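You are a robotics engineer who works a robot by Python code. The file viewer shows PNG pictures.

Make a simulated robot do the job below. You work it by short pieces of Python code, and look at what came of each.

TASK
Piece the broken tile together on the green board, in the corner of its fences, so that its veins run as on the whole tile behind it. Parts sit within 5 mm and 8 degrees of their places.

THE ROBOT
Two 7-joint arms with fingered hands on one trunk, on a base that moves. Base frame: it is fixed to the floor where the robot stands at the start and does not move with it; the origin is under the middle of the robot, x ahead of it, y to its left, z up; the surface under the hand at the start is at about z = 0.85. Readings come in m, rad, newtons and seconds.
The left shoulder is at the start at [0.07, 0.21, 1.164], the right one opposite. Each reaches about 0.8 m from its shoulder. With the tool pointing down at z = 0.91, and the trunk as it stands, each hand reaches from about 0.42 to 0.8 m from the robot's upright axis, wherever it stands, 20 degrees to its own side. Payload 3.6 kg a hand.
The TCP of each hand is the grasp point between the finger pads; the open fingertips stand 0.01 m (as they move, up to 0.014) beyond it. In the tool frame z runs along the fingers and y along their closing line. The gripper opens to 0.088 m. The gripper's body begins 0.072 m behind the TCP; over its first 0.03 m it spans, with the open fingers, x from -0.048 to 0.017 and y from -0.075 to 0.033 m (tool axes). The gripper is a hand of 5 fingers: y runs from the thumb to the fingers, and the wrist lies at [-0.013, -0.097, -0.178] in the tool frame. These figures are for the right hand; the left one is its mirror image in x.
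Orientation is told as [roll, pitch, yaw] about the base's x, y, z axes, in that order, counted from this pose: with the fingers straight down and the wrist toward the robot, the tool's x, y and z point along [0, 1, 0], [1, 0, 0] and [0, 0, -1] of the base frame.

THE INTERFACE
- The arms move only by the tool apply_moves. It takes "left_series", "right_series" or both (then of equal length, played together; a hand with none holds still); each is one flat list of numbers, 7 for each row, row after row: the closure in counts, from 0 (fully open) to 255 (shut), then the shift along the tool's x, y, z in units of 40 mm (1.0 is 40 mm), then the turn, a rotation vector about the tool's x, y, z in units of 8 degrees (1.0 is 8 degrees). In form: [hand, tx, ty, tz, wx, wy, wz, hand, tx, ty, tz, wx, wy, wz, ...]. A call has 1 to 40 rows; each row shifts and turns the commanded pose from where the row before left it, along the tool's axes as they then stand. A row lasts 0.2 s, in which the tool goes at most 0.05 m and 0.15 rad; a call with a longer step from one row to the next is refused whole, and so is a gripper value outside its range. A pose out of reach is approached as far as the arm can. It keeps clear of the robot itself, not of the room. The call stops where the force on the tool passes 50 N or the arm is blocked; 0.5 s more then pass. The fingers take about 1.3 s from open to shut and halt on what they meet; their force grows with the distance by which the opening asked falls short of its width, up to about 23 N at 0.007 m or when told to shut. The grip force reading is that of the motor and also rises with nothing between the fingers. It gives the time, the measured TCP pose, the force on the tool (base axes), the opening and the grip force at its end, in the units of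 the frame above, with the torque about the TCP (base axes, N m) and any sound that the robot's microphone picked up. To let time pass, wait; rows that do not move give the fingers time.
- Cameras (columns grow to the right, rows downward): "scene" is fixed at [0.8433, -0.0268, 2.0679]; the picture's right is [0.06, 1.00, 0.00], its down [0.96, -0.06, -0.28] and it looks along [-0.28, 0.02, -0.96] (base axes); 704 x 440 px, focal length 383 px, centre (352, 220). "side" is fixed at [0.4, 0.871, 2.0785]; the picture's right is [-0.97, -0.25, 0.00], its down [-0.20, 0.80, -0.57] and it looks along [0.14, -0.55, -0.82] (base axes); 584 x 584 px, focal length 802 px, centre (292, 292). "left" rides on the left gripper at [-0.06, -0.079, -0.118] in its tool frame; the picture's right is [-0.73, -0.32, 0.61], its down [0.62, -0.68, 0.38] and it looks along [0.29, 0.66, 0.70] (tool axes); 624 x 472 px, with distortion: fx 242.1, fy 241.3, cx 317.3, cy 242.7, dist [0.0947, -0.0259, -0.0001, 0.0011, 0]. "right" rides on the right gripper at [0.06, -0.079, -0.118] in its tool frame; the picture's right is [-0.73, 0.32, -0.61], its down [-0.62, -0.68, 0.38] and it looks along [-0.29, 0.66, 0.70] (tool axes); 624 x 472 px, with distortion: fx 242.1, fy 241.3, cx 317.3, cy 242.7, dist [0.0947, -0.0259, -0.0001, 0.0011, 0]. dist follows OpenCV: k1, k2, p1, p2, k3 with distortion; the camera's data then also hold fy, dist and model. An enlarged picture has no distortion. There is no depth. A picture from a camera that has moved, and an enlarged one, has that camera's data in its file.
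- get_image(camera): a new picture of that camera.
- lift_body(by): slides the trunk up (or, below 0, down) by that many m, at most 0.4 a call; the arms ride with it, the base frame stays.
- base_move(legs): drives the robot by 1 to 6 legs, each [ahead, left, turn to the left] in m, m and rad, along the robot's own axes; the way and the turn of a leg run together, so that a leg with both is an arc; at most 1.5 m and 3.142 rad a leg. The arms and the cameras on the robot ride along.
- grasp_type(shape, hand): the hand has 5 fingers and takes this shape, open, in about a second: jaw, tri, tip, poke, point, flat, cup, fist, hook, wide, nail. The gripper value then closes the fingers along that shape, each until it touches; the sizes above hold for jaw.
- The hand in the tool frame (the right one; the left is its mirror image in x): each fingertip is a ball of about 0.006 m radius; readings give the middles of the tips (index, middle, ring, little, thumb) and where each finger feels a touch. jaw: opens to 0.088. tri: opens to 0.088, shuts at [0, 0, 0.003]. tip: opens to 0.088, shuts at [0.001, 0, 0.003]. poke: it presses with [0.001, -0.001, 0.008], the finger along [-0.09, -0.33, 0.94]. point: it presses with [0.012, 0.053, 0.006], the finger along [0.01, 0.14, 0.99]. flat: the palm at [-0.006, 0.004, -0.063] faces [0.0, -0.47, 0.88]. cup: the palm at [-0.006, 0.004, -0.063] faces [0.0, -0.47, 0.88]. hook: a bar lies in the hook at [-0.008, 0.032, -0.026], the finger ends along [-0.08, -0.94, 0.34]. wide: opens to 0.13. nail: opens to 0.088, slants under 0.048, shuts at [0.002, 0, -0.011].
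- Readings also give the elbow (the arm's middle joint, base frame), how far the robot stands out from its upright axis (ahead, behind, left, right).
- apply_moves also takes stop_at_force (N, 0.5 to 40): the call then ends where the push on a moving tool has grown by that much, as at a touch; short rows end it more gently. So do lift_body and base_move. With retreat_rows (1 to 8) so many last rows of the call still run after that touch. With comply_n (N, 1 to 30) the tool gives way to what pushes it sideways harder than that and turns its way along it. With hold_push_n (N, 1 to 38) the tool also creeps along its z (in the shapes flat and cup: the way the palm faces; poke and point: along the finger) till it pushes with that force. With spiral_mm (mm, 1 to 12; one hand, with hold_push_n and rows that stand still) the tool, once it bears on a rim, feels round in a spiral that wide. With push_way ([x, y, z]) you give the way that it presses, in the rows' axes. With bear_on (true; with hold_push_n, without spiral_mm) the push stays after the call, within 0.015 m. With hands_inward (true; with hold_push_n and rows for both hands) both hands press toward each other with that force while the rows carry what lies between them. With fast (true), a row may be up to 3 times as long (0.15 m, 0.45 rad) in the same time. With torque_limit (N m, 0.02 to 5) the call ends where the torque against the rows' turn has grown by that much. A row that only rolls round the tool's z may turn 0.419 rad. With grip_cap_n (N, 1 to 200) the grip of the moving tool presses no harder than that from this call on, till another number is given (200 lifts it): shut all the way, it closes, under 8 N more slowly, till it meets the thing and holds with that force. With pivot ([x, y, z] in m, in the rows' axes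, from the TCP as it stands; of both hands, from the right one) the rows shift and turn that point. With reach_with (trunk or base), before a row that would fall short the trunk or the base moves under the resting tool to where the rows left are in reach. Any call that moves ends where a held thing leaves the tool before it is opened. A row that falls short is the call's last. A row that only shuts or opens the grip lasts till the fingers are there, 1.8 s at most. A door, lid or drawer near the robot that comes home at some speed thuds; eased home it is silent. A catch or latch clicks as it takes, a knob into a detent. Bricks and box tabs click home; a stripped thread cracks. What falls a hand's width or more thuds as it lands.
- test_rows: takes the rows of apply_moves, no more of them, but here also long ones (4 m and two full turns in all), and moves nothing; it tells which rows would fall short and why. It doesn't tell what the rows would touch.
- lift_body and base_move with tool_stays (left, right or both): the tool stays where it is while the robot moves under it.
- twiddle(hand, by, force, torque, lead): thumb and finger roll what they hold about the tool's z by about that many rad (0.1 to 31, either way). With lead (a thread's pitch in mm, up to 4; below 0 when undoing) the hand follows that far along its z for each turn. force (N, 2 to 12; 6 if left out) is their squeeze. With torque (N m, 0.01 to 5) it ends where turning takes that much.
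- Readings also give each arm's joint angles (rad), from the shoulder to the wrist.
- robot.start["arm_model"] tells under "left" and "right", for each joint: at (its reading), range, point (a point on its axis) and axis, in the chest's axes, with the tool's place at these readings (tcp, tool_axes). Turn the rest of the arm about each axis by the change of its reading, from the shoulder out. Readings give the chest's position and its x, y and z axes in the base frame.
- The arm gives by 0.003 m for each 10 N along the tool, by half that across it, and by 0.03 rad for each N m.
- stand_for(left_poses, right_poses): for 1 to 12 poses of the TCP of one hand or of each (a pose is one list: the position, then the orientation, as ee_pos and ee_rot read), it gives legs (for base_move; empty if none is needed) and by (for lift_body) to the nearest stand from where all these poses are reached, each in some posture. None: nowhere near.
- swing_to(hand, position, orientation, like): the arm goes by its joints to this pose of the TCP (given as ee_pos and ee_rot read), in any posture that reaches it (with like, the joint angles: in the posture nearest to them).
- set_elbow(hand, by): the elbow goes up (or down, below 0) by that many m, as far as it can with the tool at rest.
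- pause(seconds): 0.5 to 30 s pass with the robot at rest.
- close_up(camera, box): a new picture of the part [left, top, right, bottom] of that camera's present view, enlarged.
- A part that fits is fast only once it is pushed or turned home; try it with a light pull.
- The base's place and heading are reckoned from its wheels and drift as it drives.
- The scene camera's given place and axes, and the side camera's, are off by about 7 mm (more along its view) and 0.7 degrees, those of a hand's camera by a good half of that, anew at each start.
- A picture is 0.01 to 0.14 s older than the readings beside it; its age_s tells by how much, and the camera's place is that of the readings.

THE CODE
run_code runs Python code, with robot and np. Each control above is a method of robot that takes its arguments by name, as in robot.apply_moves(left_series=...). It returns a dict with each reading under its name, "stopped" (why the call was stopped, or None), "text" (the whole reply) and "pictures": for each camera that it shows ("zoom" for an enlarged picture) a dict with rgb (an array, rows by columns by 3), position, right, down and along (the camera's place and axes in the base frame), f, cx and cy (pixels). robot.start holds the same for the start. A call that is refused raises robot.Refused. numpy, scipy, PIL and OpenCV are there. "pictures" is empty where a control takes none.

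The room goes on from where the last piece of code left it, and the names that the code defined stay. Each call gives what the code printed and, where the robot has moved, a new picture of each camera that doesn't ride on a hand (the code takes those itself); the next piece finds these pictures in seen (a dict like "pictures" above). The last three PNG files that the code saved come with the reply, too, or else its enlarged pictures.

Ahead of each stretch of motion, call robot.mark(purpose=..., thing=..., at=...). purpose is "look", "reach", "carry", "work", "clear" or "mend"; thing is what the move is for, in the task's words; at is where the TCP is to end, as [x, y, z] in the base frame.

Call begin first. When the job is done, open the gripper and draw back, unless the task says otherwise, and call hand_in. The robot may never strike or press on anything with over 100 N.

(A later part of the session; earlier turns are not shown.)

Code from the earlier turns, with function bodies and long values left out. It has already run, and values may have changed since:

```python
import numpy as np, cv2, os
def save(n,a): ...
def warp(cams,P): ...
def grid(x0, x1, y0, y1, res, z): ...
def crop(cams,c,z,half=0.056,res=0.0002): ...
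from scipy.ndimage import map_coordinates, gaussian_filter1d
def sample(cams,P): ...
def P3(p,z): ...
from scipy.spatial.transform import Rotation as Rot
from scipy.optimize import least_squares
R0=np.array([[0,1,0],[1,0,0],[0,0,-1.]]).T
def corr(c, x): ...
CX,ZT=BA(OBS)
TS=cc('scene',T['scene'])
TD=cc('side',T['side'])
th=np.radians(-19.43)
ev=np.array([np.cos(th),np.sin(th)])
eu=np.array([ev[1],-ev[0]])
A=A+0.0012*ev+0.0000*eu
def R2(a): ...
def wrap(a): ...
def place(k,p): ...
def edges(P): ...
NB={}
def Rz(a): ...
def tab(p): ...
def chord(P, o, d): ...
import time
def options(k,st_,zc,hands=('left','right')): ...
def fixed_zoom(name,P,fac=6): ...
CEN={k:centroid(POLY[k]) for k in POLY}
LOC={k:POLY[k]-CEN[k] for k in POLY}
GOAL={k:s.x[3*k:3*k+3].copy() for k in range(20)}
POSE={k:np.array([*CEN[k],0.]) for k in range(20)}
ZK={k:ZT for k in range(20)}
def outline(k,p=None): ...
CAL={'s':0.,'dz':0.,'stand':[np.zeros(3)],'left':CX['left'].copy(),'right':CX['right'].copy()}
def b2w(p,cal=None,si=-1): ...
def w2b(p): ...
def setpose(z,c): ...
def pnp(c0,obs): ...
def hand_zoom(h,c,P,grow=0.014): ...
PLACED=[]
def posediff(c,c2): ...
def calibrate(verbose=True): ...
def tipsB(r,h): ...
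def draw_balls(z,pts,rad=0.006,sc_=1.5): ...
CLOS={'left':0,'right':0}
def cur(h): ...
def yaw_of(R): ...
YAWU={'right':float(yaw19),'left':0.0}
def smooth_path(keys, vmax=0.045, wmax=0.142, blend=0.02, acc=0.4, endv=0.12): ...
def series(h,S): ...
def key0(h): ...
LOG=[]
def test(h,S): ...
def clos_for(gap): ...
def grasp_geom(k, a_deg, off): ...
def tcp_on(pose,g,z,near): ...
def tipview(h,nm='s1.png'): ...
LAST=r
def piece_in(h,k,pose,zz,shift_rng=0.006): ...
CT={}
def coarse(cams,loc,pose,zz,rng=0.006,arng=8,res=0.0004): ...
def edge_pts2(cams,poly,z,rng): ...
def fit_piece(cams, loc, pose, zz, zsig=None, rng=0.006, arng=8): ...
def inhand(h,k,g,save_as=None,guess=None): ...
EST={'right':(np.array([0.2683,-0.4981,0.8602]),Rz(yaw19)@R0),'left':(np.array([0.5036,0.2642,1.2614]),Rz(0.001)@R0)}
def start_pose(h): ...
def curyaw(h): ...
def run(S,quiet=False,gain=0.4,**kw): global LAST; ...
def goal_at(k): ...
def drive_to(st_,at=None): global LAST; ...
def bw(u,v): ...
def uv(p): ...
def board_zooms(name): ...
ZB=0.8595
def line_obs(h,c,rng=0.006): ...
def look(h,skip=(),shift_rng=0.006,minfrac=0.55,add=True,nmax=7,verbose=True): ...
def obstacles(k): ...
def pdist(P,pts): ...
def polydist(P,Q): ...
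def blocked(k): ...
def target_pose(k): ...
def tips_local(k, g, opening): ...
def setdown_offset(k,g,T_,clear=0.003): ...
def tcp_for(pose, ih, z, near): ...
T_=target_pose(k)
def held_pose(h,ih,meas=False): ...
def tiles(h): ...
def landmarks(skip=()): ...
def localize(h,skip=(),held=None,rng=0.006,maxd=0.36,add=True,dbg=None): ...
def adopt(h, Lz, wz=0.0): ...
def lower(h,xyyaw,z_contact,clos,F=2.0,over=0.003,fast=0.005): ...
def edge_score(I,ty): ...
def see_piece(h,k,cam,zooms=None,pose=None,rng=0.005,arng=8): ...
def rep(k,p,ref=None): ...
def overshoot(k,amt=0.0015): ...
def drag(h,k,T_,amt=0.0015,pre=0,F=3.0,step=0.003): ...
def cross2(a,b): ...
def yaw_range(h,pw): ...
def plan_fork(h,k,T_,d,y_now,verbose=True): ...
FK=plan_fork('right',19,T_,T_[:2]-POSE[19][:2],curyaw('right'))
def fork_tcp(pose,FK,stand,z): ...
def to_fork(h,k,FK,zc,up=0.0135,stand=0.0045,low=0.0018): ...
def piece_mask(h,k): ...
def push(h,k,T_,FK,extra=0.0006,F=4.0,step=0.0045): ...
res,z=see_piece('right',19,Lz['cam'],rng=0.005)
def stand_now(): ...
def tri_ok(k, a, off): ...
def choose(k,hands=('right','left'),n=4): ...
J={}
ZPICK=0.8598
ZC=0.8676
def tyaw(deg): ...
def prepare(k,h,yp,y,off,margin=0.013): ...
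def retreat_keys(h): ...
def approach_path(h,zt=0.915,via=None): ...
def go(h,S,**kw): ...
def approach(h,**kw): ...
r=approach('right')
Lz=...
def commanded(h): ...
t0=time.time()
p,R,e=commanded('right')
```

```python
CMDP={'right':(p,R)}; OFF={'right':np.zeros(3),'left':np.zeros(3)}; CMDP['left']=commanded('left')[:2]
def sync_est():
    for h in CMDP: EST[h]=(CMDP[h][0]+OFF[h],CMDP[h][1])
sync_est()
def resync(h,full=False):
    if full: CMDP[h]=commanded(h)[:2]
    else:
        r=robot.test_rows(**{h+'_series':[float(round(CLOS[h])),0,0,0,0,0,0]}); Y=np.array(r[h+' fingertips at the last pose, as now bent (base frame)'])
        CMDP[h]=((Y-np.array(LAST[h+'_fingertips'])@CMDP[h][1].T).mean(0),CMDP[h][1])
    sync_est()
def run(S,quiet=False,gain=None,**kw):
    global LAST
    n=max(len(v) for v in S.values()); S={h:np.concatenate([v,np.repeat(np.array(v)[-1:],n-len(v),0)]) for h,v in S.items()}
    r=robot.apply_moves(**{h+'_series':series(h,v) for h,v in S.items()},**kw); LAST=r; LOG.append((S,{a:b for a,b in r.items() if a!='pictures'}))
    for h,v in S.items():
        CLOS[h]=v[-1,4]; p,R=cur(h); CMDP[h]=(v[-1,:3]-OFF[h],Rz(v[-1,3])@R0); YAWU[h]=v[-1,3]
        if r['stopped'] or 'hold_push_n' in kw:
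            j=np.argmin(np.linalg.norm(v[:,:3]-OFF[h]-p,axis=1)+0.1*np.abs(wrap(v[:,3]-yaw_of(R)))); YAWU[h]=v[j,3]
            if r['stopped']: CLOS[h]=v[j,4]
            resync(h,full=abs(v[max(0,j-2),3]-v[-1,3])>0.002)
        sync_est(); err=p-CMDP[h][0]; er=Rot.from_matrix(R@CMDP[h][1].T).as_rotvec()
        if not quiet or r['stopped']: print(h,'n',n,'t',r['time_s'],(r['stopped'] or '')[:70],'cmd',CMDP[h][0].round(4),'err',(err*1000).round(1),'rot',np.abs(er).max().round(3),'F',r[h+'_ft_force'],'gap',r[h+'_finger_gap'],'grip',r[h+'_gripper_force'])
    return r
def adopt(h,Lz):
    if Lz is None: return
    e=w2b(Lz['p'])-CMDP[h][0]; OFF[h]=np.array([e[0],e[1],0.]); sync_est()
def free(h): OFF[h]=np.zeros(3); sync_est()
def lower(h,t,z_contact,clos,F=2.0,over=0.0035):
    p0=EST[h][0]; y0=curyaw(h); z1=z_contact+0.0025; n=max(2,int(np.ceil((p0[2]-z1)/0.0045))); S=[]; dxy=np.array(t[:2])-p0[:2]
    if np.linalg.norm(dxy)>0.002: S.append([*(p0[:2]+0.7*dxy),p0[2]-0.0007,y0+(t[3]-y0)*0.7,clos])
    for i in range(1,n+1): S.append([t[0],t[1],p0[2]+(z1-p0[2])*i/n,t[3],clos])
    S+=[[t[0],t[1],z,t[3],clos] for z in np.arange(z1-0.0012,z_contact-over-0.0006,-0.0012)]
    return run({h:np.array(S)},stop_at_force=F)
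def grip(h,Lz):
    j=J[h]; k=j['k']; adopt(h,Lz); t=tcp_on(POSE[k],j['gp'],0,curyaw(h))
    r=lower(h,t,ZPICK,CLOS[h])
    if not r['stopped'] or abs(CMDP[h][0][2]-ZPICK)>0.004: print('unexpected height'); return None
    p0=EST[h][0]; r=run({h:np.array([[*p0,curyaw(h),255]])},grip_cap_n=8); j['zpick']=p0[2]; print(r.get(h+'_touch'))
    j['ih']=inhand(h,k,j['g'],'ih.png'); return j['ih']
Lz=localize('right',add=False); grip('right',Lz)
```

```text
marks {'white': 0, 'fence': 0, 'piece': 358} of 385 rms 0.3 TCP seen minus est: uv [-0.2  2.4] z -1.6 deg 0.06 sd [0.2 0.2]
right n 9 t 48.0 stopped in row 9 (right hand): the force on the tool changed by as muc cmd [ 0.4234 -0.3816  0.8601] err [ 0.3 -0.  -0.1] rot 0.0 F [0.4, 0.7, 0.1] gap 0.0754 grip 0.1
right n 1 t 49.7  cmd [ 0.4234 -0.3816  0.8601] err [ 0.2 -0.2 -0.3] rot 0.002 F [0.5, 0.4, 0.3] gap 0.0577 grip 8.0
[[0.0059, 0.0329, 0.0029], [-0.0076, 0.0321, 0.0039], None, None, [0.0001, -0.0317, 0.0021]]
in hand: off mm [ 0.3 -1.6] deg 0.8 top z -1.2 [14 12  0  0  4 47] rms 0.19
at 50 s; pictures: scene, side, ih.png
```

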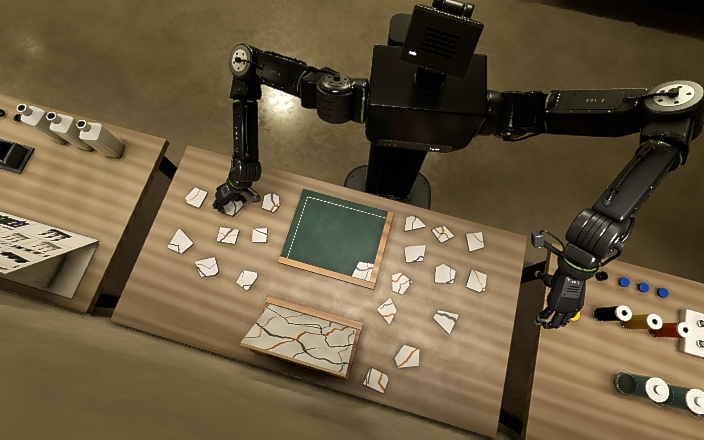

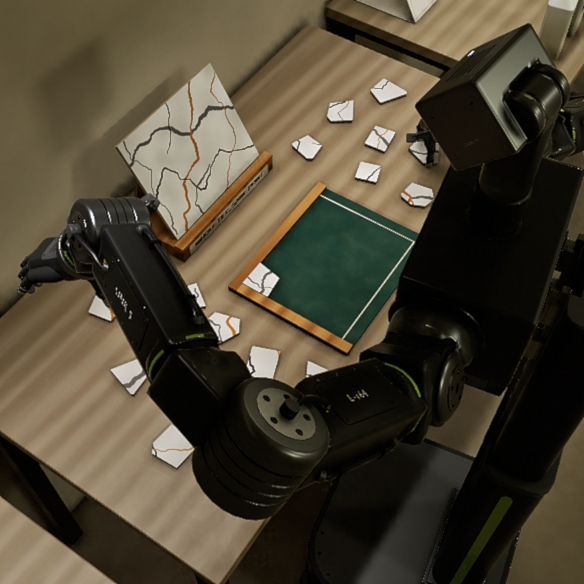

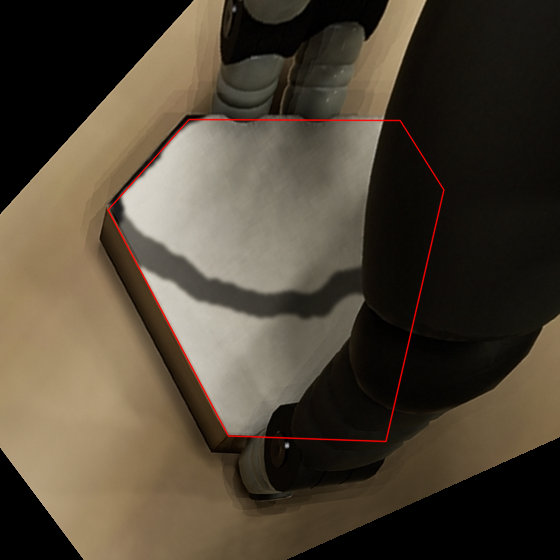

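```python
def build_model(k,cams,cen):
    res=0.00015; half=0.048; im=warp(cams,grid(cen[0]-half,cen[0]+half,cen[1]-half,cen[1]+half,res,ZT)).astype(np.float32)
    ii,jj=np.mgrid[:im.shape[0],:im.shape[1]]; X=np.stack([half-ii*res,half-jj*res],-1); A_,B_,n,L=edges(LOC[k]); sd=((X[...,None,:]-A_)*n).sum(-1).max(-1)
    B=cv2.GaussianBlur(im[...,2],(0,0),1.2); Bm=np.where(sd<-0.0006,B,0); bg=cv2.GaussianBlur(cv2.dilate(Bm,np.ones((81,81),np.uint8)),(0,0),6); Nn=B/(bg+1)
    gy,gx=np.gradient(cv2.GaussianBlur(B,(0,0),2)); pts=[];ns=[];ed=[]
    cs_,_=cv2.findContours(((Nn<0.72)&(sd<-0.0004)).astype(np.uint8),cv2.RETR_LIST,cv2.CHAIN_APPROX_NONE)
    for c in cs_:
        if len(c)<40: continue
        for j,i in c[::9,0]:
            if sd[i,j]>-0.0016: continue
            g_=np.array([gy[i,j],gx[i,j]]); m=np.linalg.norm(g_)
            if m<2: continue
            g_/=m; t=np.arange(-5,5.1,0.5); prof=map_coordinates(B,[i-t*g_[0],j-t*g_[1]],order=1); d=-np.gradient(prof); w=np.clip(d-0.5*d.max(),0,None); t0=w@t/w.sum()
            pts.append(X[i,j]+g_*t0*res); ns.append(g_); ed.append(-1)
    for e in range(len(L)):
        for l in np.arange(0.0015,L[e]-0.001,0.001):
            q=A_[e]+(B_[e]-A_[e])*l/L[e]; qi=np.round((half-(q[None]-n[e]*np.array([0.0006,0.001,0.0015])[:,None]))/res).astype(int)
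            if Nn[qi[:,0],qi[:,1]].min()>0.8 and (k,e) not in((17,0),(16,2),(18,1)): pts.append(q); ns.append(n[e]); ed.append(e)
    return np.array(pts),np.array(ns),np.array(ed)
z16=fixed_zoom('scene',P3(CEN[16],ZT))
MODEL={k:build_model(k,[z16] if k==16 else TD if k==19 else TS,CEN[k]) for k in range(20)}
print({k:(int((m[2]<0).sum()),int((m[2]>=0).sum())) for k,m in MODEL.items()})
def fit2(cams,k,pose,zz,zsig=None,rng=0.005,arng=6,scale=1.0,skip_edges=(),dbg=None):
    pts,ns,ed=MODEL[k]; keep=~np.isin(ed,skip_edges); pts,ns,ed=pts[keep]*scale,ns[keep],ed[keep]; pose=np.array(pose,float); x=np.array([*pose,zz]); O=cams[0]['position']
    if rng:
        res=0.0003; half=np.abs(pts).max()*1.45+rng+0.004; c=pose[:2]
        im=warp(cams,grid(c[0]-half,c[0]+half,c[1]-half,c[1]+half,res,zz)).astype(np.float32)
        gy,gx=np.gradient(cv2.GaussianBlur(np.log(im[...,2]+12),(0,0),1.3)); wh=cv2.GaussianBlur(((im[...,2]>0.72*im[...,0])&(im[...,0]>0.92*im[...,1])&(im[...,2]>35)).astype(np.float32),(0,0),1)
        m=int(rng/res); di,dj=np.meshgrid(np.arange(-m,m+1),np.arange(-m,m+1),indexing='ij'); best=-1
        for a in np.radians(np.arange(-arng,arng+0.1,1.0)):
            Rm=R2(pose[2]+a); q=pts[::2]@Rm.T; nn=ns[::2]@Rm.T; ij=np.round((half-q)/res).astype(int); ii=ij[:,0,None,None]+di; jj=ij[:,1,None,None]+dj; i2=np.round((half-q+nn*0.001)/res).astype(int)
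            a_,b_=gy[ii,jj],gx[ii,jj]; gn=a_*nn[:,0,None,None]+b_*nn[:,1,None,None]; gt=np.abs(-a_*nn[:,1,None,None]+b_*nn[:,0,None,None])
            sc_=(np.sqrt(np.clip(gn-gt-0.01,0,0.12))*wh[i2[:,0,None,None]+di,i2[:,1,None,None]+dj]).mean(0); i,j=np.unravel_index(sc_.argmax(),sc_.shape)
            if sc_[i,j]>best: best=sc_[i,j]; x[:3]=[c[0]-(i-m)*res,c[1]-(j-m)*res,pose[2]+a]
    x0=x.copy()
    for r_ in(0.001,0.0006):
        ts=np.arange(-r_-0.001,r_+0.00101,0.0001); q=pts@R2(x[2]).T+x[:2]; nn=ns@R2(x[2]).T
        I=sample(cams,P3(q[:,None]+ts[None,:,None]*nn[:,None],x[3])); bad=np.isnan(I).any((1,2)); I=gaussian_filter1d(np.nan_to_num(I),1.5,axis=1); g_=-np.gradient(I[...,2],axis=1)
        kk=10+g_[:,10:-10].argmax(1); ar=np.arange(len(q)); ins=I[ar,kk-7]; out=I[ar,kk+5]
        ok=~bad&(kk>10)&(kk<len(ts)-11)&(ins[:,2]-out[:,2]>0.14*ins[:,2])&(ins[:,2]>0.72*ins[:,0])&(ins[:,0]>0.92*ins[:,1])&(ins[:,2]>32)
        if ok.sum()<15: return None
        idx=kk[:,None]+np.arange(-5,6); w=np.clip(g_[ar[:,None],idx]-0.5*g_[ar,kk][:,None],0,None)+1e-9; t=(w*ts[idx]).sum(1)/w.sum(1)
        D=P3(q+t[:,None]*nn,x[3])[ok]-O
        def f(y):
            P=O[:2]+D[:,:2]*((y[3]-O[2])/D[:,2])[:,None]
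            return np.concatenate([np.einsum('ij,ij->i',(P-y[:2])@R2(y[2])-pts[ok],ns[ok])/0.0002,[(y[3]-zz)/(zsig or 1e-6)*2],(y[:2]-x0[:2])/0.002])
        x=least_squares(f,x,loss='cauchy',x_scale=[.001,.001,.03,.001]).x
    r=f(x)[:-3]*0.0002; good=np.abs(r)<0.0004; ng=ns[ok][good]; weak=np.linalg.eigvalsh(ng.T@ng)[0]
    if dbg:
        im=crop(cams,x[:2],x[3],0.05,0.0002); im=np.clip(255*(im/255.)**0.7,0,255).astype(np.uint8); q=(0.05-pts@R2(x[2]).T)/0.0002; gi=np.where(ok)[0][good]
        for i,p_ in enumerate(q): cv2.circle(im,(int(round(p_[1])),int(round(p_[0]))),1,(0,255,0) if i in gi else(255,0,0),-1)
        save(dbg,im)
    return x[:3],x[3],round(good.sum()/len(pts),2),round(float(weak)),round(float(np.sqrt((r[good]**2).mean()))*1000,2)
def inhand(h,k,g,save_as=None,guess=None):
    c=corr(CT[h],CAL[h]); s_=1/(1+CAL['s']); pose=np.array([*(-R2(-g[1])@g[0]),-g[1]]); zz=-0.0005
    z=setpose(hand_zoom(h,c,P3(LOC[k]@R2(pose[2]).T+pose[:2],zz)),c); res=fit2([z],k,pose,zz,0.0008,0.006,8,s_,dbg=save_as)
    if res is None: print('no shard found in hand'); save('ih.png',z['rgb']); return None
    p,z2=res[:2]; print('in hand: off mm',((p[:2]-pose[:2])*1000).round(1),'deg',np.degrees(p[2]-pose[2]).round(1),'top z',round(z2*1000,1),res[2:])
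    return p,z2,res[2],res[3]
def shared(k): return [i for i in range(len(LOC[k])) if NB.get((k,i)) in PLACED]
def see_piece(h,k,cam,pose=None,rng=0.005,dbg=None,skip=()):
    pose=POSE[k] if pose is None else pose
    z=setpose(hand_zoom(h,cam,P3(outline(k,pose),ZK[k])),cam); return fit2([z],k,pose,ZK[k],None,rng,6,skip_edges=skip,dbg=dbg)
def survey(ks=None,pic=None,verbose=True):
    out={}
    for k in(ks or PLACED):
        best=None
        for nm in('scene','side'):
            res=fit2([fixed_zoom(nm,P3(POSE[k][:2],ZK[k]))],k,POSE[k],ZK[k],None,0.004,5,skip_edges=shared(k))
            if res and res[3]>=8 and(best is None or res[2]>best[0][2]): best=(res,nm)
            if best and best[0][2]>0.8: break
        if best and best[0][2]>0.5:
            mv=np.linalg.norm(best[0][0][:2]-POSE[k][:2]); POSE[k]=best[0][0]; out[k]=best
            if verbose: print(k,rep(k,POSE[k]),'moved %.1f'%(mv*1000),best[1],best[0][2:])
        elif verbose: print(k,'not seen',best and best[0][2:])
    if pic:
        cams=[fixed_zoom('scene',P3(bw(u,v),ZB)) for u in(0.04,0.23) for v in(0.04,0.18)]+[fixed_zoom('scene',P3(bw(0.135,0.11),ZB),3)]
        U,V=np.meshgrid(np.arange(-0.03,0.31,0.0004),np.arange(-0.03,0.26,0.0004)); Pw=P3(A+U[...,None]*eu-V[...,None]*ev,ZB+0.009)
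        im=warp(cams[:4],Pw); i2=warp(cams[4:],Pw); m=im.sum(-1)==0; im[m]=i2[m]; save(pic,im)
    return out
J['right']['ih']=inhand('right',17,J['right']['g'],'ih.png'); survey(pic='b.png'); save('s1.png',z16['rgb'])
```

```text
{0: (150, 169), 1: (100, 209), 2: (85, 194), 3: (110, 178), 4: (106, 188), 5: (81, 181), 6: (145, 159), 7: (55, 180), 8: (57, 189), 9: (125, 151), 10: (66, 170), 11: (66, 165), 12: (143, 190), 13: (71, 214), 14: (59, 162), 15: (138, 180), 16: (103, 134), 17: (86, 156), 18: (83, 183), 19: (136, 175)}
in hand: off mm [-0.1 -1. ] deg 0.4 top z 0.0 (np.float64(0.54), 32, 0.1)
19 du 0.1 dv 0.3 deg 0.0 moved 0.3 scene (np.float64(1.0), 132, 0.11)
at 50 s; pictures: ih.png, b.png, s1.png
```

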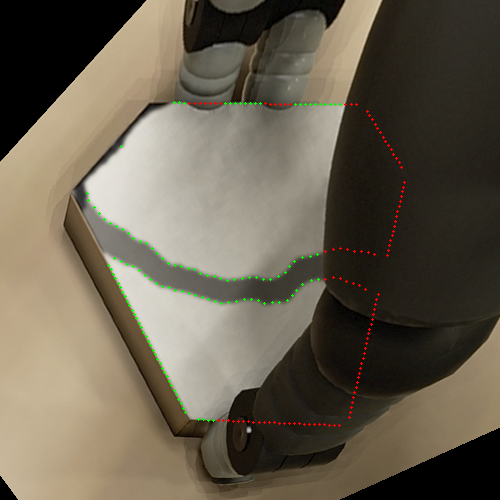

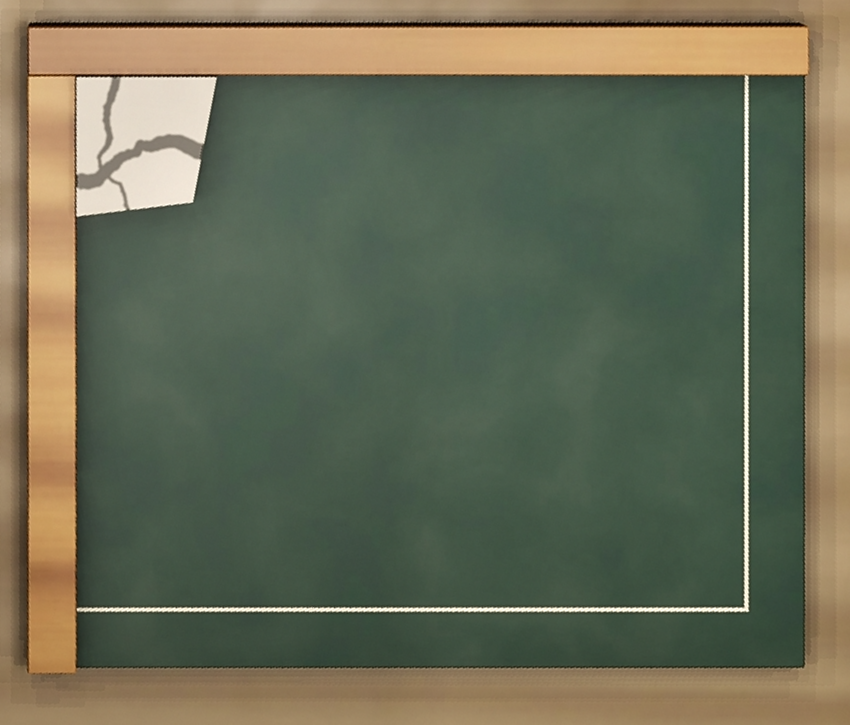

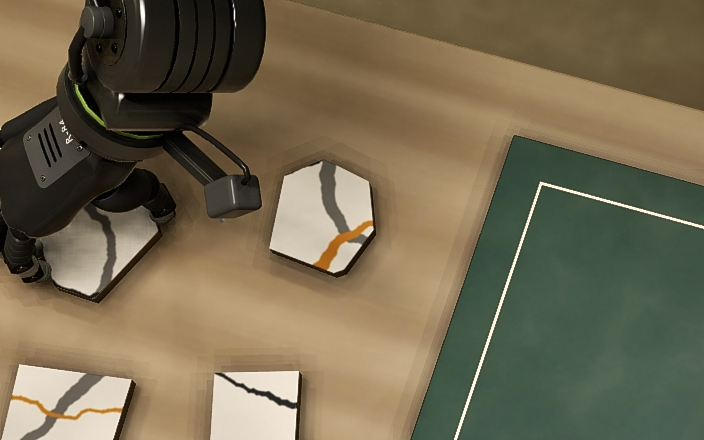

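```python
def carry_path(h,zt=0.915,via=None):
    j=J[h]; k=j['k']; j['T']=target_pose(k); j['off']=setdown_offset(k,j['g'],j['T']); j['SD']=j['T']+[*j['off'],0]
    t=tcp_for(j['SD'],j['ih'][0],ZC+0.0135,j['yplace']); free(h); k0=key0(h); a=np.array([*k0[:2],max(k0[2],ZPICK+0.028),k0[3],255]); b=np.array([*t,255]); keys=[k0,a] if a[2]>k0[2]+0.002 else [k0]; bl=[0.012][:len(keys)-1]
    for s_ in(0.15,0.85):
        m=a+(b-a)*s_; m[2]=zt; m[3]=a[3]+(b[3]-a[3])*(0.12 if s_<0.5 else 0.93)
        if via is not None: m[:2]+=via
        keys.append(m); bl.append(0.05)
    keys+=[[*t[:2],ZC+0.028,t[3],255],b]; bl.append(0.012)
    print('target',rep(k,j['T']),'offset uv',(uv(A+j['off'])*1000).round(1))
    return smooth_path(keys,blend=bl)
def carry(h,**kw):
    j=J[h]; S=carry_path(h,**kw); robot.mark(purpose='carry',thing='shard %d of the broken tile'%j['k'],at=[float(S[-1,0]),float(S[-1,1]),ZC])
    r=go(h,S)
    if not r: return None
    print(r[h+'_joint angles']); return at_hover(h)
def at_hover(h):
    j=J[h]; k=j['k']; ih=inhand(h,k,j['g'],'ih.png')
    if ih is None: return None
    print('slip since pick',((ih[0][:2]-j['ih'][0][:2])*1000).round(1),np.degrees(ih[0][2]-j['ih'][0][2]).round(1))
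    if ih[2]>0.25 and ih[3]>=8: j['ih']=ih
    j['Lz']=localize(h,skip=[k],held=(k,j['ih'][:2]),dbg='lz.png'); return j['Lz']
carry('right')
```

```text
target du -0.2 dv -0.2 deg -0.0 offset uv [ 0.5 20. ]
right n 32 t 56.6  cmd [ 0.6269 -0.0091  0.8811] err [ 0.9  1.  -1.2] rot 0.002 F [0.2, 0.5, -1.1] gap 0.0605 grip 8.4
[1.489, 0.538, -2.084, 1.571, 2.101, -1.333, -2.187]
in hand: off mm [-0.3 -0.7] deg 0.2 top z -0.8 (np.float64(0.49), 30, 0.11)
slip since pick [-0.2  0.3] -0.2
marks {'white': 170, 'fence': 61, 'piece': 117} of 380 rms 0.18 TCP seen minus est: uv [-2.7 -0.5] z -2.2 deg 0.2 sd [0.2 0.1]
at 57 s; pictures: scene, side, ih.png, lz.png
```

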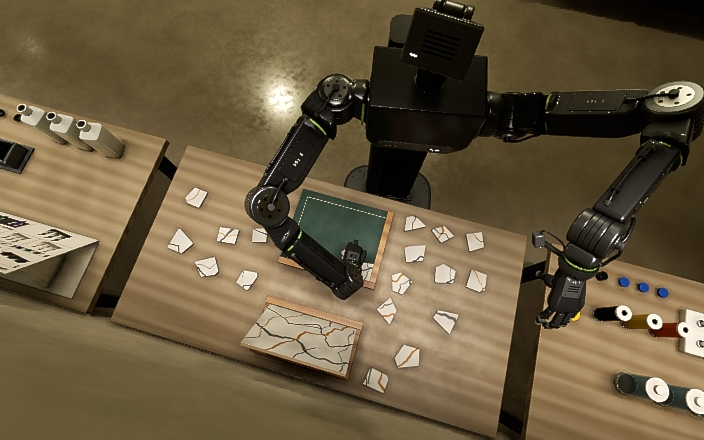

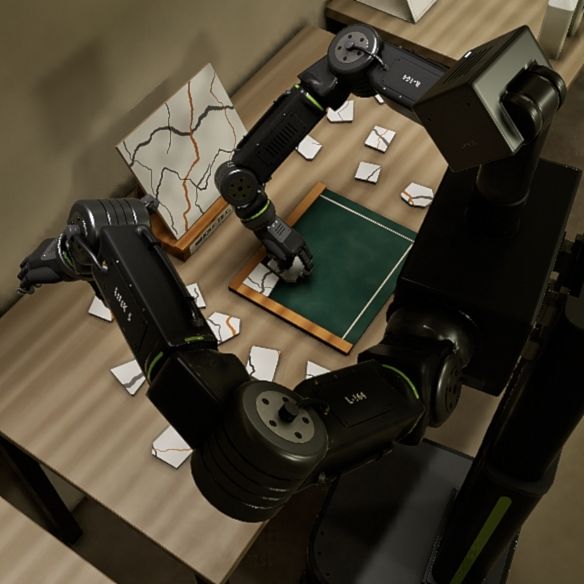

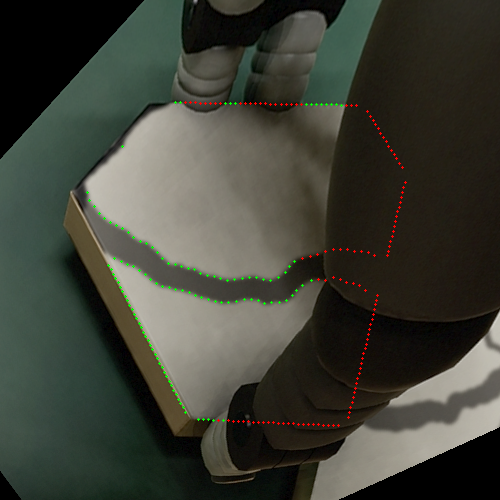

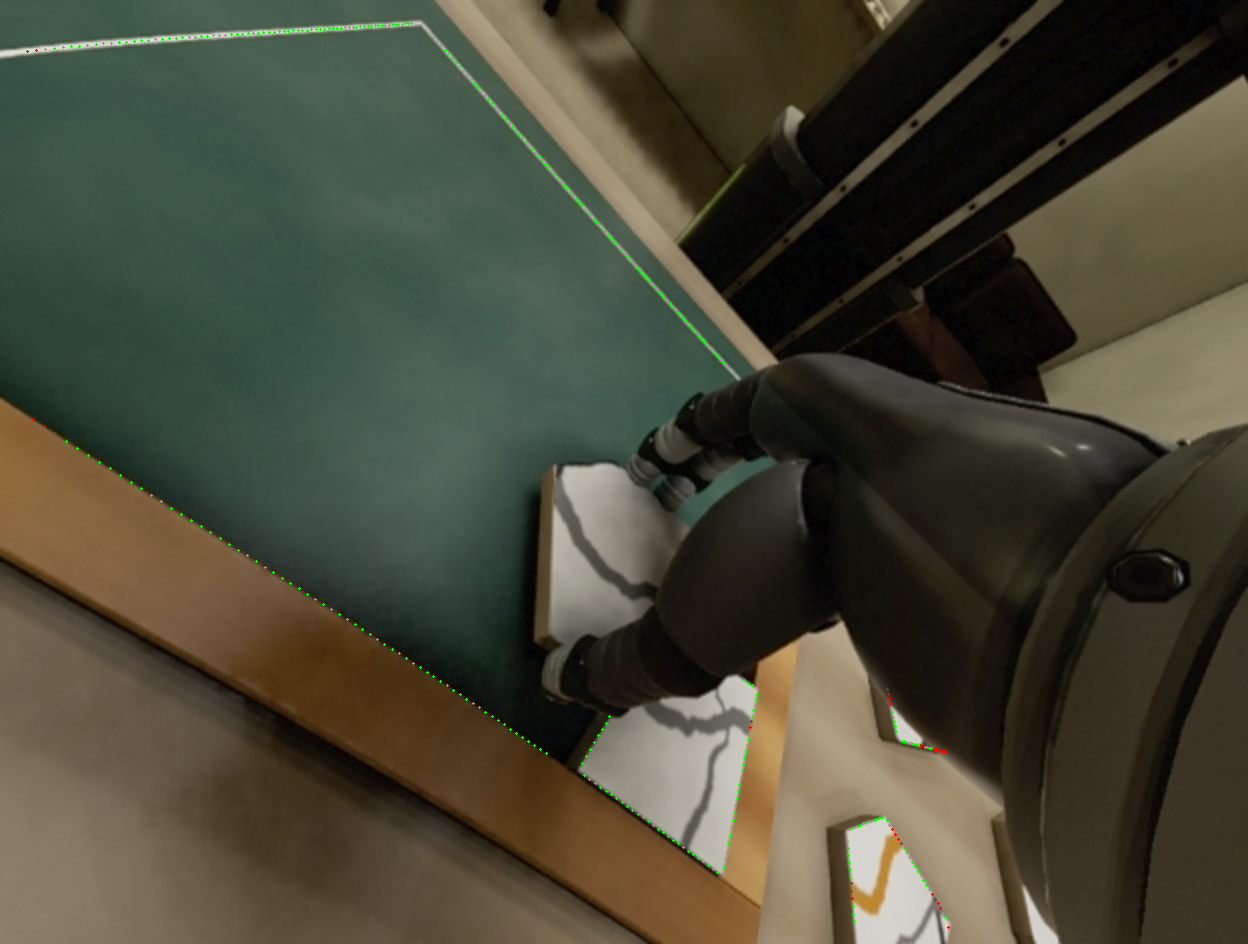

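```python
def set_down(h):
    j=J[h]; k=j['k']; adopt(h,j['Lz']); t=tcp_for(j['SD'],j['ih'][0],0,curyaw(h))
    r=lower(h,t,ZC,255); zc=CMDP[h][0][2]
    if not r['stopped'] or abs(zc-ZC)>0.0035: print('unexpected height',zc); return None
    ih=inhand(h,k,j['g'])
    if ih and ih[2]>0.25 and ih[3]>=8: j['ih']=ih
    Lz=localize(h,skip=[k],held=(k,j['ih'][:2]),add=False)
    if Lz and Lz['sd'].max()<0.001: adopt(h,Lz); j['zv']=Lz['p'][2]
    else: j['zv']=None
    POSE[k]=held_pose(h,j['ih'])[0]; ZK[k]=ZB+0.009; j['zc']=zc; print('set down',rep(k,POSE[k],j['SD']))
    j['FK']=plan_fork(h,k,j['T'],j['T'][:2]-POSE[k][:2],curyaw(h)); return True
def fork(h):
    j=J[h]; k=j['k']; co=clos_for(j['g'][2]+0.007); k0=key0(h); old=CLOS[h]; CLOS[h]=co
    S=np.vstack([[[*k0[:4],co]],[[*k0[:2],k0[2]+0.001,k0[3],co]],to_fork(h,k,j['FK'],j['zc'],low=0.0015)]); CLOS[h]=old
    robot.mark(purpose='work',thing='shard %d of the broken tile: push it home'%k,at=[float(v) for v in fork_tcp(j['T'],j['FK'],0,j['zc']+0.0015)[:3]])
    r=go(h,S)
    if not r or r['stopped']: return None
    print('touch',r.get(h+'_touch'))
    j['Lz']=Lz=localize(h,skip=[k],held=piece_mask(h,k),dbg='lz.png')
    if Lz is None: return None
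    res=see_piece(h,k,Lz['cam'],dbg='ih.png')
    print('height over touch',j['zv'] and round((Lz['p'][2]-j['zv'])*1000,1),'shard',res and (rep(k,res[0],POSE[k]),res[2:]))
    if res and res[2]>0.2 and res[3]>=8: POSE[k]=res[0]
    return True
if set_down('right'): fork('right')
```

```text
right n 9 t 58.7 stopped in row 8 (right hand): the force on the tool changed by as muc cmd [ 0.6249 -0.0108  0.8679] err [1.4 2.4 0.6] rot 0.002 F [-0.4, -0.4, -0.7] gap 0.0585 grip 8.6
in hand: off mm [-0.2 -1.1] deg 0.5 top z -0.6 (np.float64(0.46), 26, 0.1)
marks {'white': 100, 'fence': 61, 'piece': 102} of 293 rms 0.19 TCP seen minus est: uv [-0.4  0.6] z -0.7 deg 0.02 sd [0.5 0.2]
set down du -1.0 dv 1.2 deg 0.2
fork thumb on 10 fingers on 11 turn -23 gap 45.6 weights -0.07 0.97 tq -0.2 clr 10.3 margin 52 cost 2.0
right n 12 t 62.4  cmd [ 0.6004 -0.0284  0.8694] err [-1.2  0.   1.4] rot 0.008 F [-1.0, 0.0, -0.1] gap 0.0454 grip 0.0
touch None
marks {'white': 112, 'fence': 53, 'piece': 127} of 336 rms 0.16 TCP seen minus est: uv [ 2.  -0.3] z -0.5 deg 0.14 sd [0.4 0.2]
height over touch 1.7 shard ('du 0.2 dv -0.4 deg -0.0', (np.float64(0.35), 36, 0.05))
at 62 s; pictures: scene, side, lz.png, ih.png
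```

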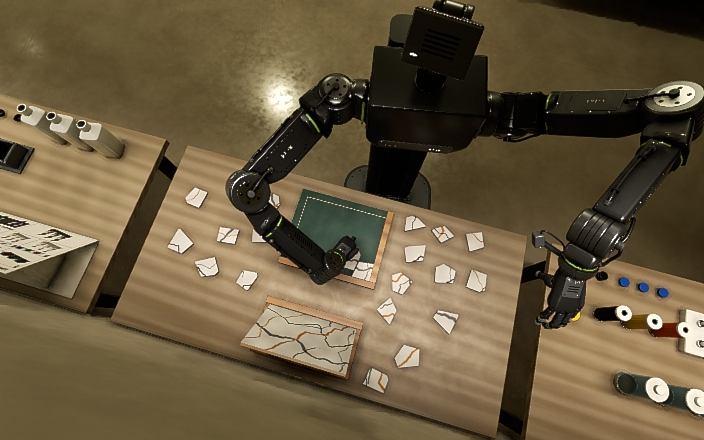

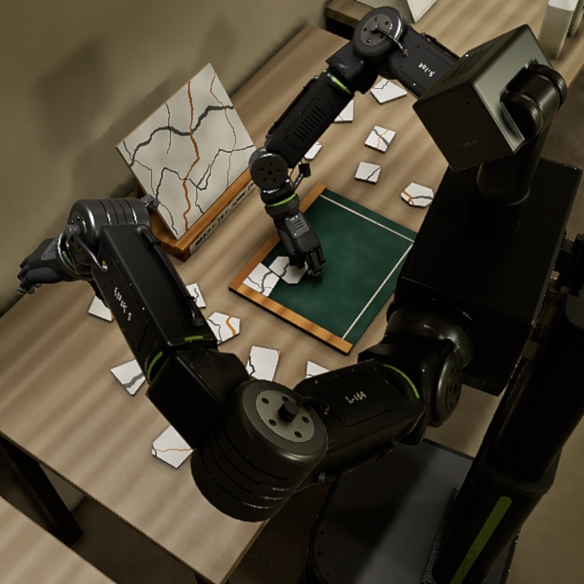

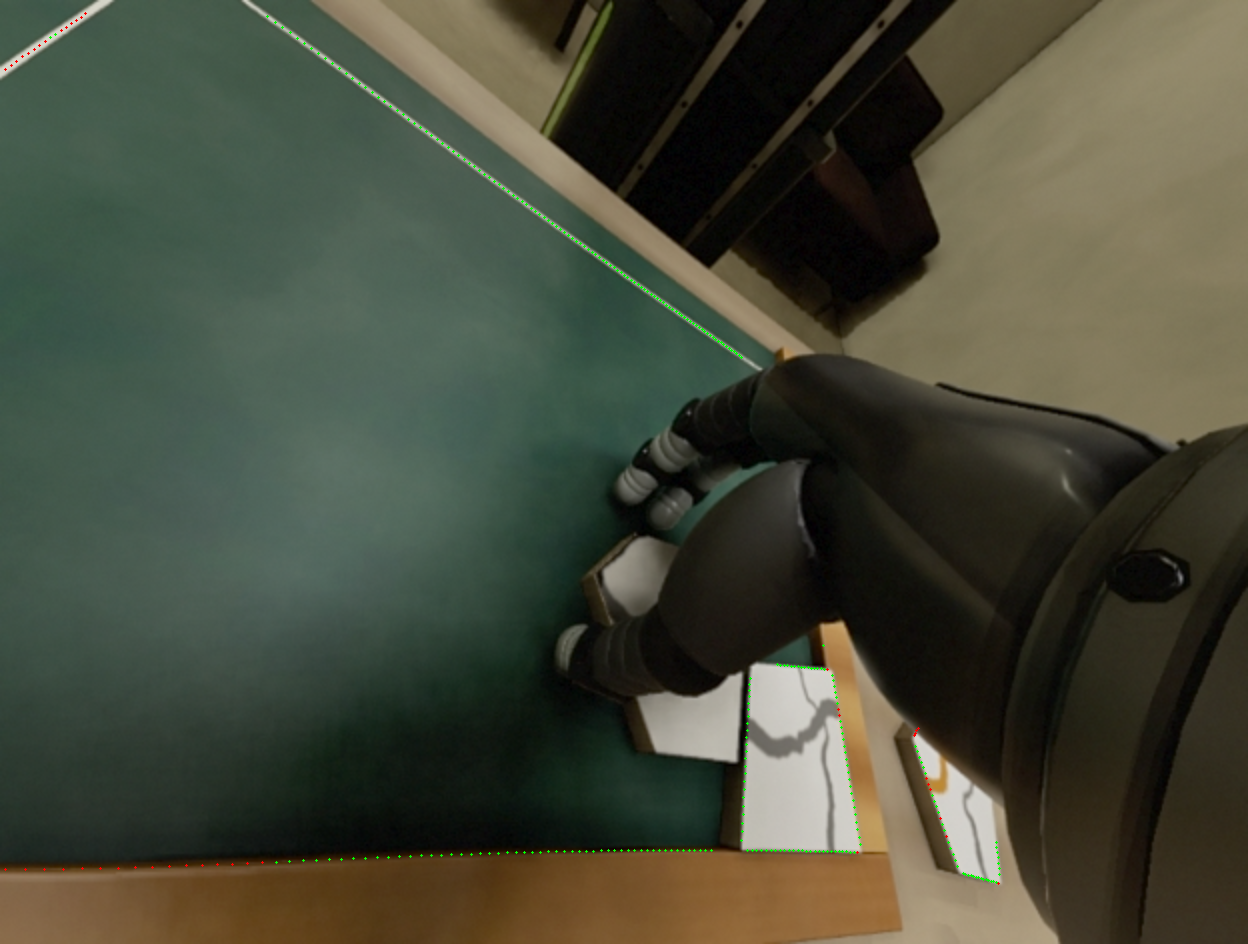

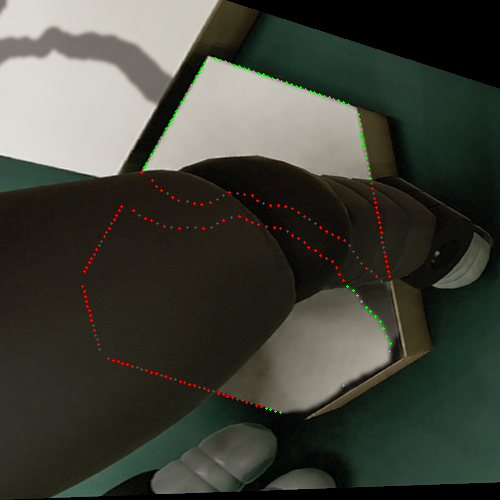

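```python
def gaps(k,pose):
    A_,B_,n,L=edges(outline(k,pose)); out={}
    for i,nb,n_,l in blocked(k):
        if l<0.01: continue
        if nb=='far': g_=[uv(v)[1] for v in(A_[i],B_[i])]
        elif nb=='left': g_=[uv(v)[0] for v in(A_[i],B_[i])]
        else:
            j=[jj for (kk,jj),q in NB.items() if kk==nb and q==k][0]; E=edges(outline(nb)); g_=[(v-E[0][j])@E[2][j] for v in(A_[i],B_[i])]
        out[nb]=tuple(round(float(x)*1000,1) for x in g_)
    return out
def push_home(h,extra=0.0008):
    j=J[h]; k=j['k']; adopt(h,j['Lz']); r=push(h,k,j['T'],j['FK'],extra); print('touch',r.get(h+'_touch'))
    POSE[k]=j['T'].copy(); return check(h)
def check(h):
    j=J[h]; k=j['k']; j['Lz']=Lz=localize(h,skip=[k],held=piece_mask(h,k),add=False)
    if Lz is None: return None
    res=see_piece(h,k,Lz['cam'],dbg='ih.png',skip=shared(k))
    if res is None or res[3]<6: res=see_piece(h,k,Lz['cam'],dbg='ih.png')
    if res: print('home?',rep(k,res[0],j['T']),'| nominal',rep(k,res[0]),res[2:],gaps(k,res[0]))
    if res and res[2]>0.2 and res[3]>=6: POSE[k]=res[0]
    return res
def finish(h):
    j=J[h]; PLACED.append(j['k']); J[h+'_fork']=(j['FK']['back']@R2(j['T'][2]).T,); free(h)
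push_home('right')
```

```text
right n 9 t 65.4  cmd [ 0.6285 -0.027   0.8694] err [ 0.6 -0.4 -0. ] rot 0.008 F [-1.0, -0.1, -0.2] gap 0.0456 grip 0.0
touch [None, [-0.0094, 0.0249, 0.0031], None, None, None]
marks {'white': 111, 'fence': 60, 'piece': 98} of 281 rms 0.19 TCP seen minus est: uv [-0.5 -0.4] z -1.9 deg 0.34 sd [0.7 0.2]
home? du -0.7 dv -0.0 deg -0.0 | nominal du -0.9 dv -0.2 deg -0.1 (np.float64(0.46), 14, 0.14) {19: (-0.4, -0.3), 'far': (0.1, 0.1)}
at 65 s; pictures: scene, side, ih.png
```

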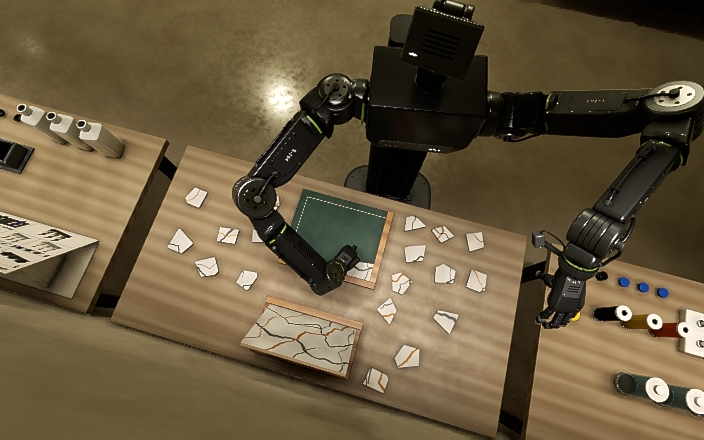

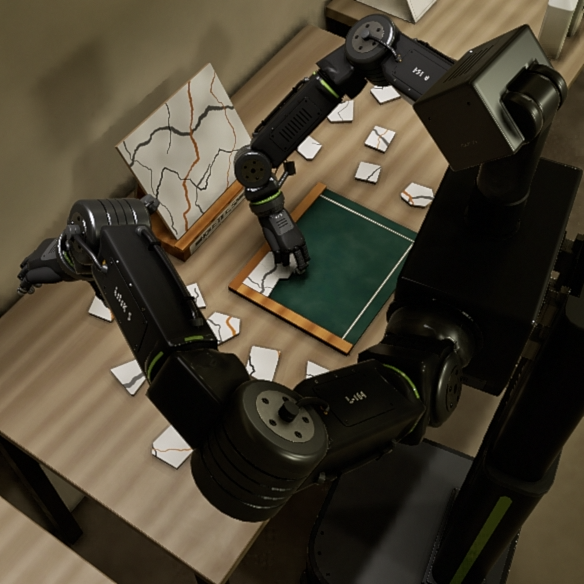

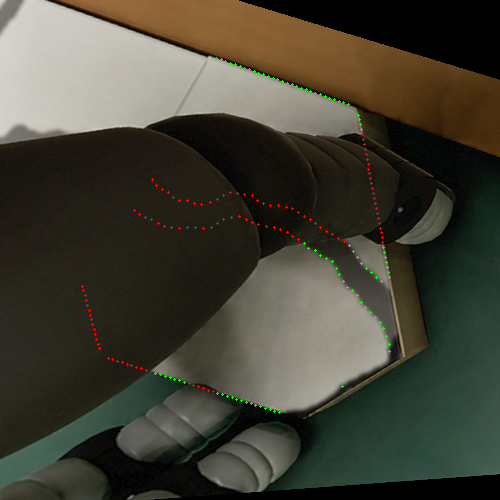

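```python
finish('right'); calibrate(False)
def fetch(k,h,yp,y,off,**kw):
    prepare(k,h,yp,y,off); r=approach(h,**kw)
    if not r or r['stopped']: return None
    Lz=localize(h); calibrate(False); Lz=localize(h,add=False); survey(pic='b.png')
    if Lz is None or Lz['sd'].max()>0.0012 or np.linalg.norm(Lz['e'][:2])>0.006: print('check the fix'); return None
    res=see_piece(h,k,Lz['cam']); print('shard to pick',res and (rep(k,res[0],POSE[k]),res[2:]))
    if res is None or np.linalg.norm(res[0][:2]-POSE[k][:2])>0.002: print('shard not where expected'); return None
    return grip(h,Lz)
fetch(12,'right',-49,192,0)
```

```text
shard 12 width 58.5 clearance at pick 55 mm
right n 29 t 71.8  cmd [ 0.6243 -0.4612  0.8748] err [-0.4 -2.   0.5] rot 0.003 F [-0.5, 0.1, 0.6] gap 0.07 grip 0.0
[1.45, 1.335, -2.101, 1.422, 0.798, -0.794, 1.669]
marks {'white': 0, 'fence': 0, 'piece': 105} of 147 rms 0.46 TCP seen minus est: uv [3.4 0.4] z -0.7 deg 0.16 sd [0.3 0.2]
marks {'white': 0, 'fence': 0, 'piece': 106} of 147 rms 0.47 TCP seen minus est: uv [3.4 0.4] z -0.7 deg 0.16 sd [0.3 0.2]
19 du 0.2 dv 0.3 deg -0.0 moved 0.0 scene (np.float64(1.0), 110, 0.09)
17 du -0.7 dv -0.2 deg 0.1 moved 0.2 scene (np.float64(1.0), 43, 0.08)
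shard to pick ('du 0.1 dv -0.2 deg -0.1', (np.float64(0.76), 87, 0.13))
right n 9 t 74.2 stopped in row 9 (right hand): the force on the tool changed by as muc cmd [ 0.6257 -0.458   0.8595] err [ 0.6 -0.8  0.8] rot 0.003 F [-0.6, -0.5, 1.4] gap 0.071 grip 0.0
right n 1 t 76.4  cmd [ 0.6257 -0.458   0.8595] err [ 0.3 -0.5 -0. ] rot 0.003 F [0.0, 0.9, 0.6] gap 0.0526 grip 7.9
[[0.0083, 0.0278, 0.003], [-0.008, 0.029, 0.0043], None, None, [-0.0005, -0.0299, 0.0021]]
in hand: off mm [-1.  -1.2] deg 0.6 top z 0.4 (np.float64(0.59), 67, 0.12)
at 76 s; pictures: scene, side, b.png, ih.png
```

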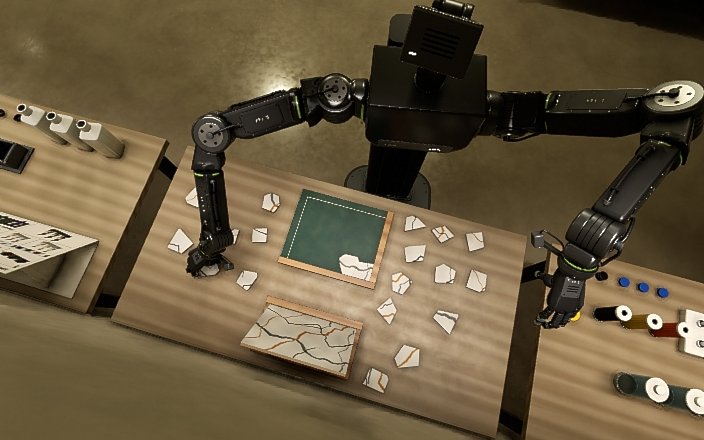

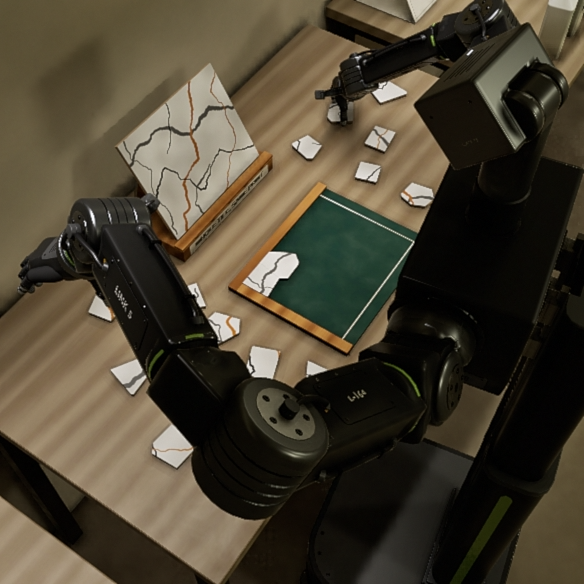

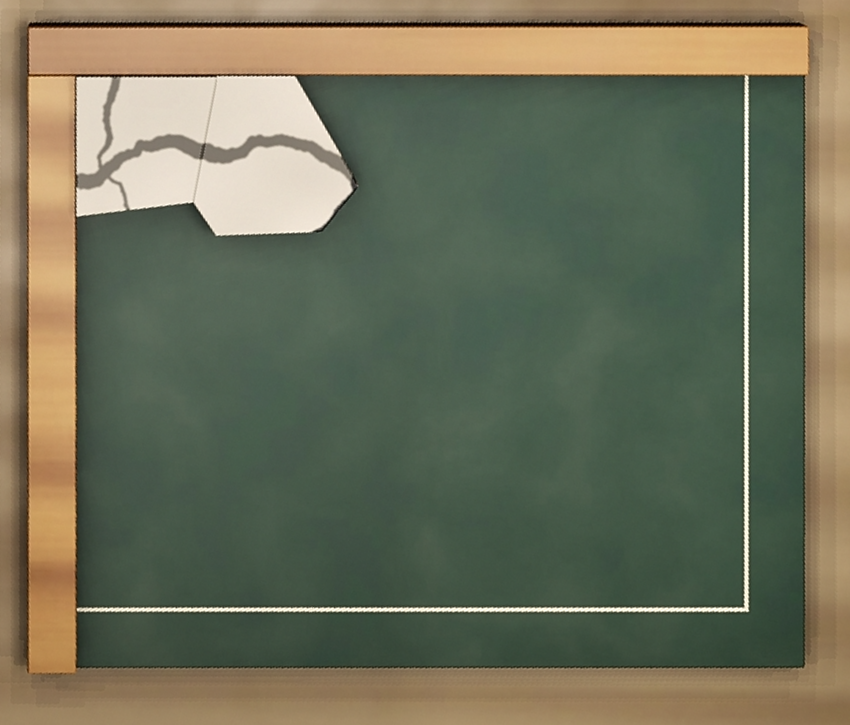

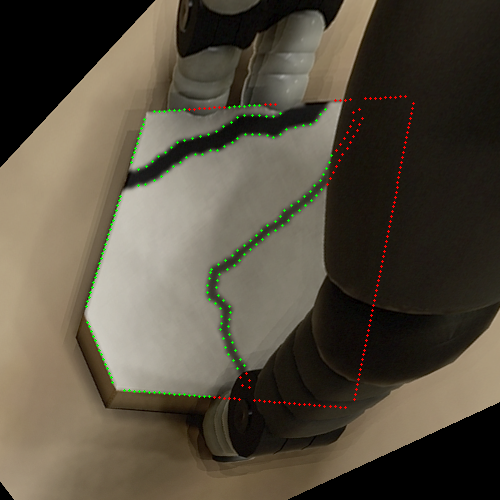

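```python
BODY=np.array([[0,0.045,-0.01,0.014],[0,-0.045,-0.01,0.014],[0,0.04,-0.05,0.025],[-0.035,0.02,-0.055,0.022],[0,0,-0.085,0.035],[-0.03,-0.01,-0.09,0.03],[0,-0.05,-0.07,0.025],[-0.013,-0.055,-0.125,0.045],[-0.013,-0.097,-0.178,0.062],[0.062,-0.085,-0.125,0.026]])
def stand_dist(P):
    X,Y,Zz=P[:,:2]@ev,-P[:,:2]@eu,P[:,2]
    d1=np.linalg.norm(np.stack([np.maximum(0,np.maximum(0.762-X,X-0.94)),np.maximum(0,np.maximum(-0.01-Y,Y-0.30)),np.maximum(0,Zz-0.908)]),axis=0)
    a=np.array([0.79,0.885]); b=np.array([0.905,1.08]); q=np.stack([X,Zz],1); t=np.clip((q-a)@(b-a)/((b-a)@(b-a)),0,1); dd=np.linalg.norm(q-a-t[:,None]*(b-a),axis=1)
    behind=((q-a)@np.array([b[1]-a[1],a[0]-b[0]])>0)&(X<0.92); dd=np.where(behind,0,dd)
    d2=np.hypot(dd,np.maximum(0,np.maximum(0.008-Y,Y-0.28)))
    return np.minimum(np.minimum(d1,d2),1.0-X)
def clearance(h,S):
    Bd=BODY[:,:3]*([-1,1,1] if h=='left' else [1,1,1]); m=1
    for s_ in S: m=min(m,(stand_dist(b2w(s_[:3]+Bd@(Rz(s_[3])@R0).T))-BODY[:,3]).min())
    return m
def go(h,S,**kw):
    t=test(h,S) if len(S)<=40 else 'too long'; c=clearance(h,S)
    if not t.startswith('every') or c<0.012: print('NOT RUN',len(S),t,'clearance',c); return None
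    if c<0.06: print('clearance to stand %.0f mm'%(c*1000))
    return run({h:S},**kw)
def bring(h,**kw):
    Lz=carry(h,**kw)
    if Lz is None or Lz['sd'].max()>0.001 or np.linalg.norm(Lz['e'][:2])>0.006: print('check the fix'); return None
    return set_down(h) and fork(h)
bring('right')
```

```text
target du -0.1 dv -0.2 deg -0.0 offset uv [ 3.4 18.7]
clearance to stand 49 mm
right n 33 t 84.3  cmd [0.5946 0.0536 0.8811] err [-2.4  0.7  0.5] rot 0.006 F [-1.4, 1.1, -0.1] gap 0.0538 grip 8.0
[1.492, 0.405, -2.105, 1.689, 2.066, -1.274, -2.087]
in hand: off mm [-1.1 -1.1] deg 0.4 top z -0.5 (np.float64(0.54), 66, 0.13)
slip since pick [-0.1  0.1] -0.3
marks {'white': 99, 'fence': 5, 'piece': 175} of 336 rms 0.27 TCP seen minus est: uv [0.1 1.8] z -1.0 deg -0.29 sd [0.2 0.2]
right n 8 t 86.1 stopped in row 6 (right hand): the force on the tool changed by as muc cmd [0.5969 0.0535 0.8689] err [ 0.5 -1.1 -0.6] rot 0.005 F [-0.3, 0.0, -0.6] gap 0.0526 grip 7.9
in hand: off mm [-1.1 -1.2] deg 0.8 top z -0.5 (np.float64(0.53), 64, 0.12)
marks {'white': 93, 'fence': 3, 'piece': 162} of 319 rms 0.37 TCP seen minus est: uv [-0.4 -0.7] z -1.9 deg -0.03 sd [0.4 0.3]
set down du -0.9 dv -1.3 deg 0.4
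Traceback (most recent call last):
  File "code59", line 23, in <module>
    bring('right')
    ~~~~~^^^^^^^^^
  File "code59", line 22, in bring
    return set_down(h) and fork(h)
           ~~~~~~~~^^^
  File "code56", line 12, in set_down
    j['FK']=plan_fork(h,k,j['T'],j['T'][:2]-POSE[k][:2],curyaw(h)); return True
            ~~~~~~~~~^^^^^^^^^^^^^^^^^^^^^^^^^^^^^^^^^^^^^^^^^^^^^
  File "code47", line 34, in plan_fork
    best.sort(key=lambda b:b[0]); b=best[0]; it,jf=b[1:3]
                                    ~~~~^^^
IndexError: list index out of range
at 86 s; pictures: scene, side, ih.png, lz.png
```

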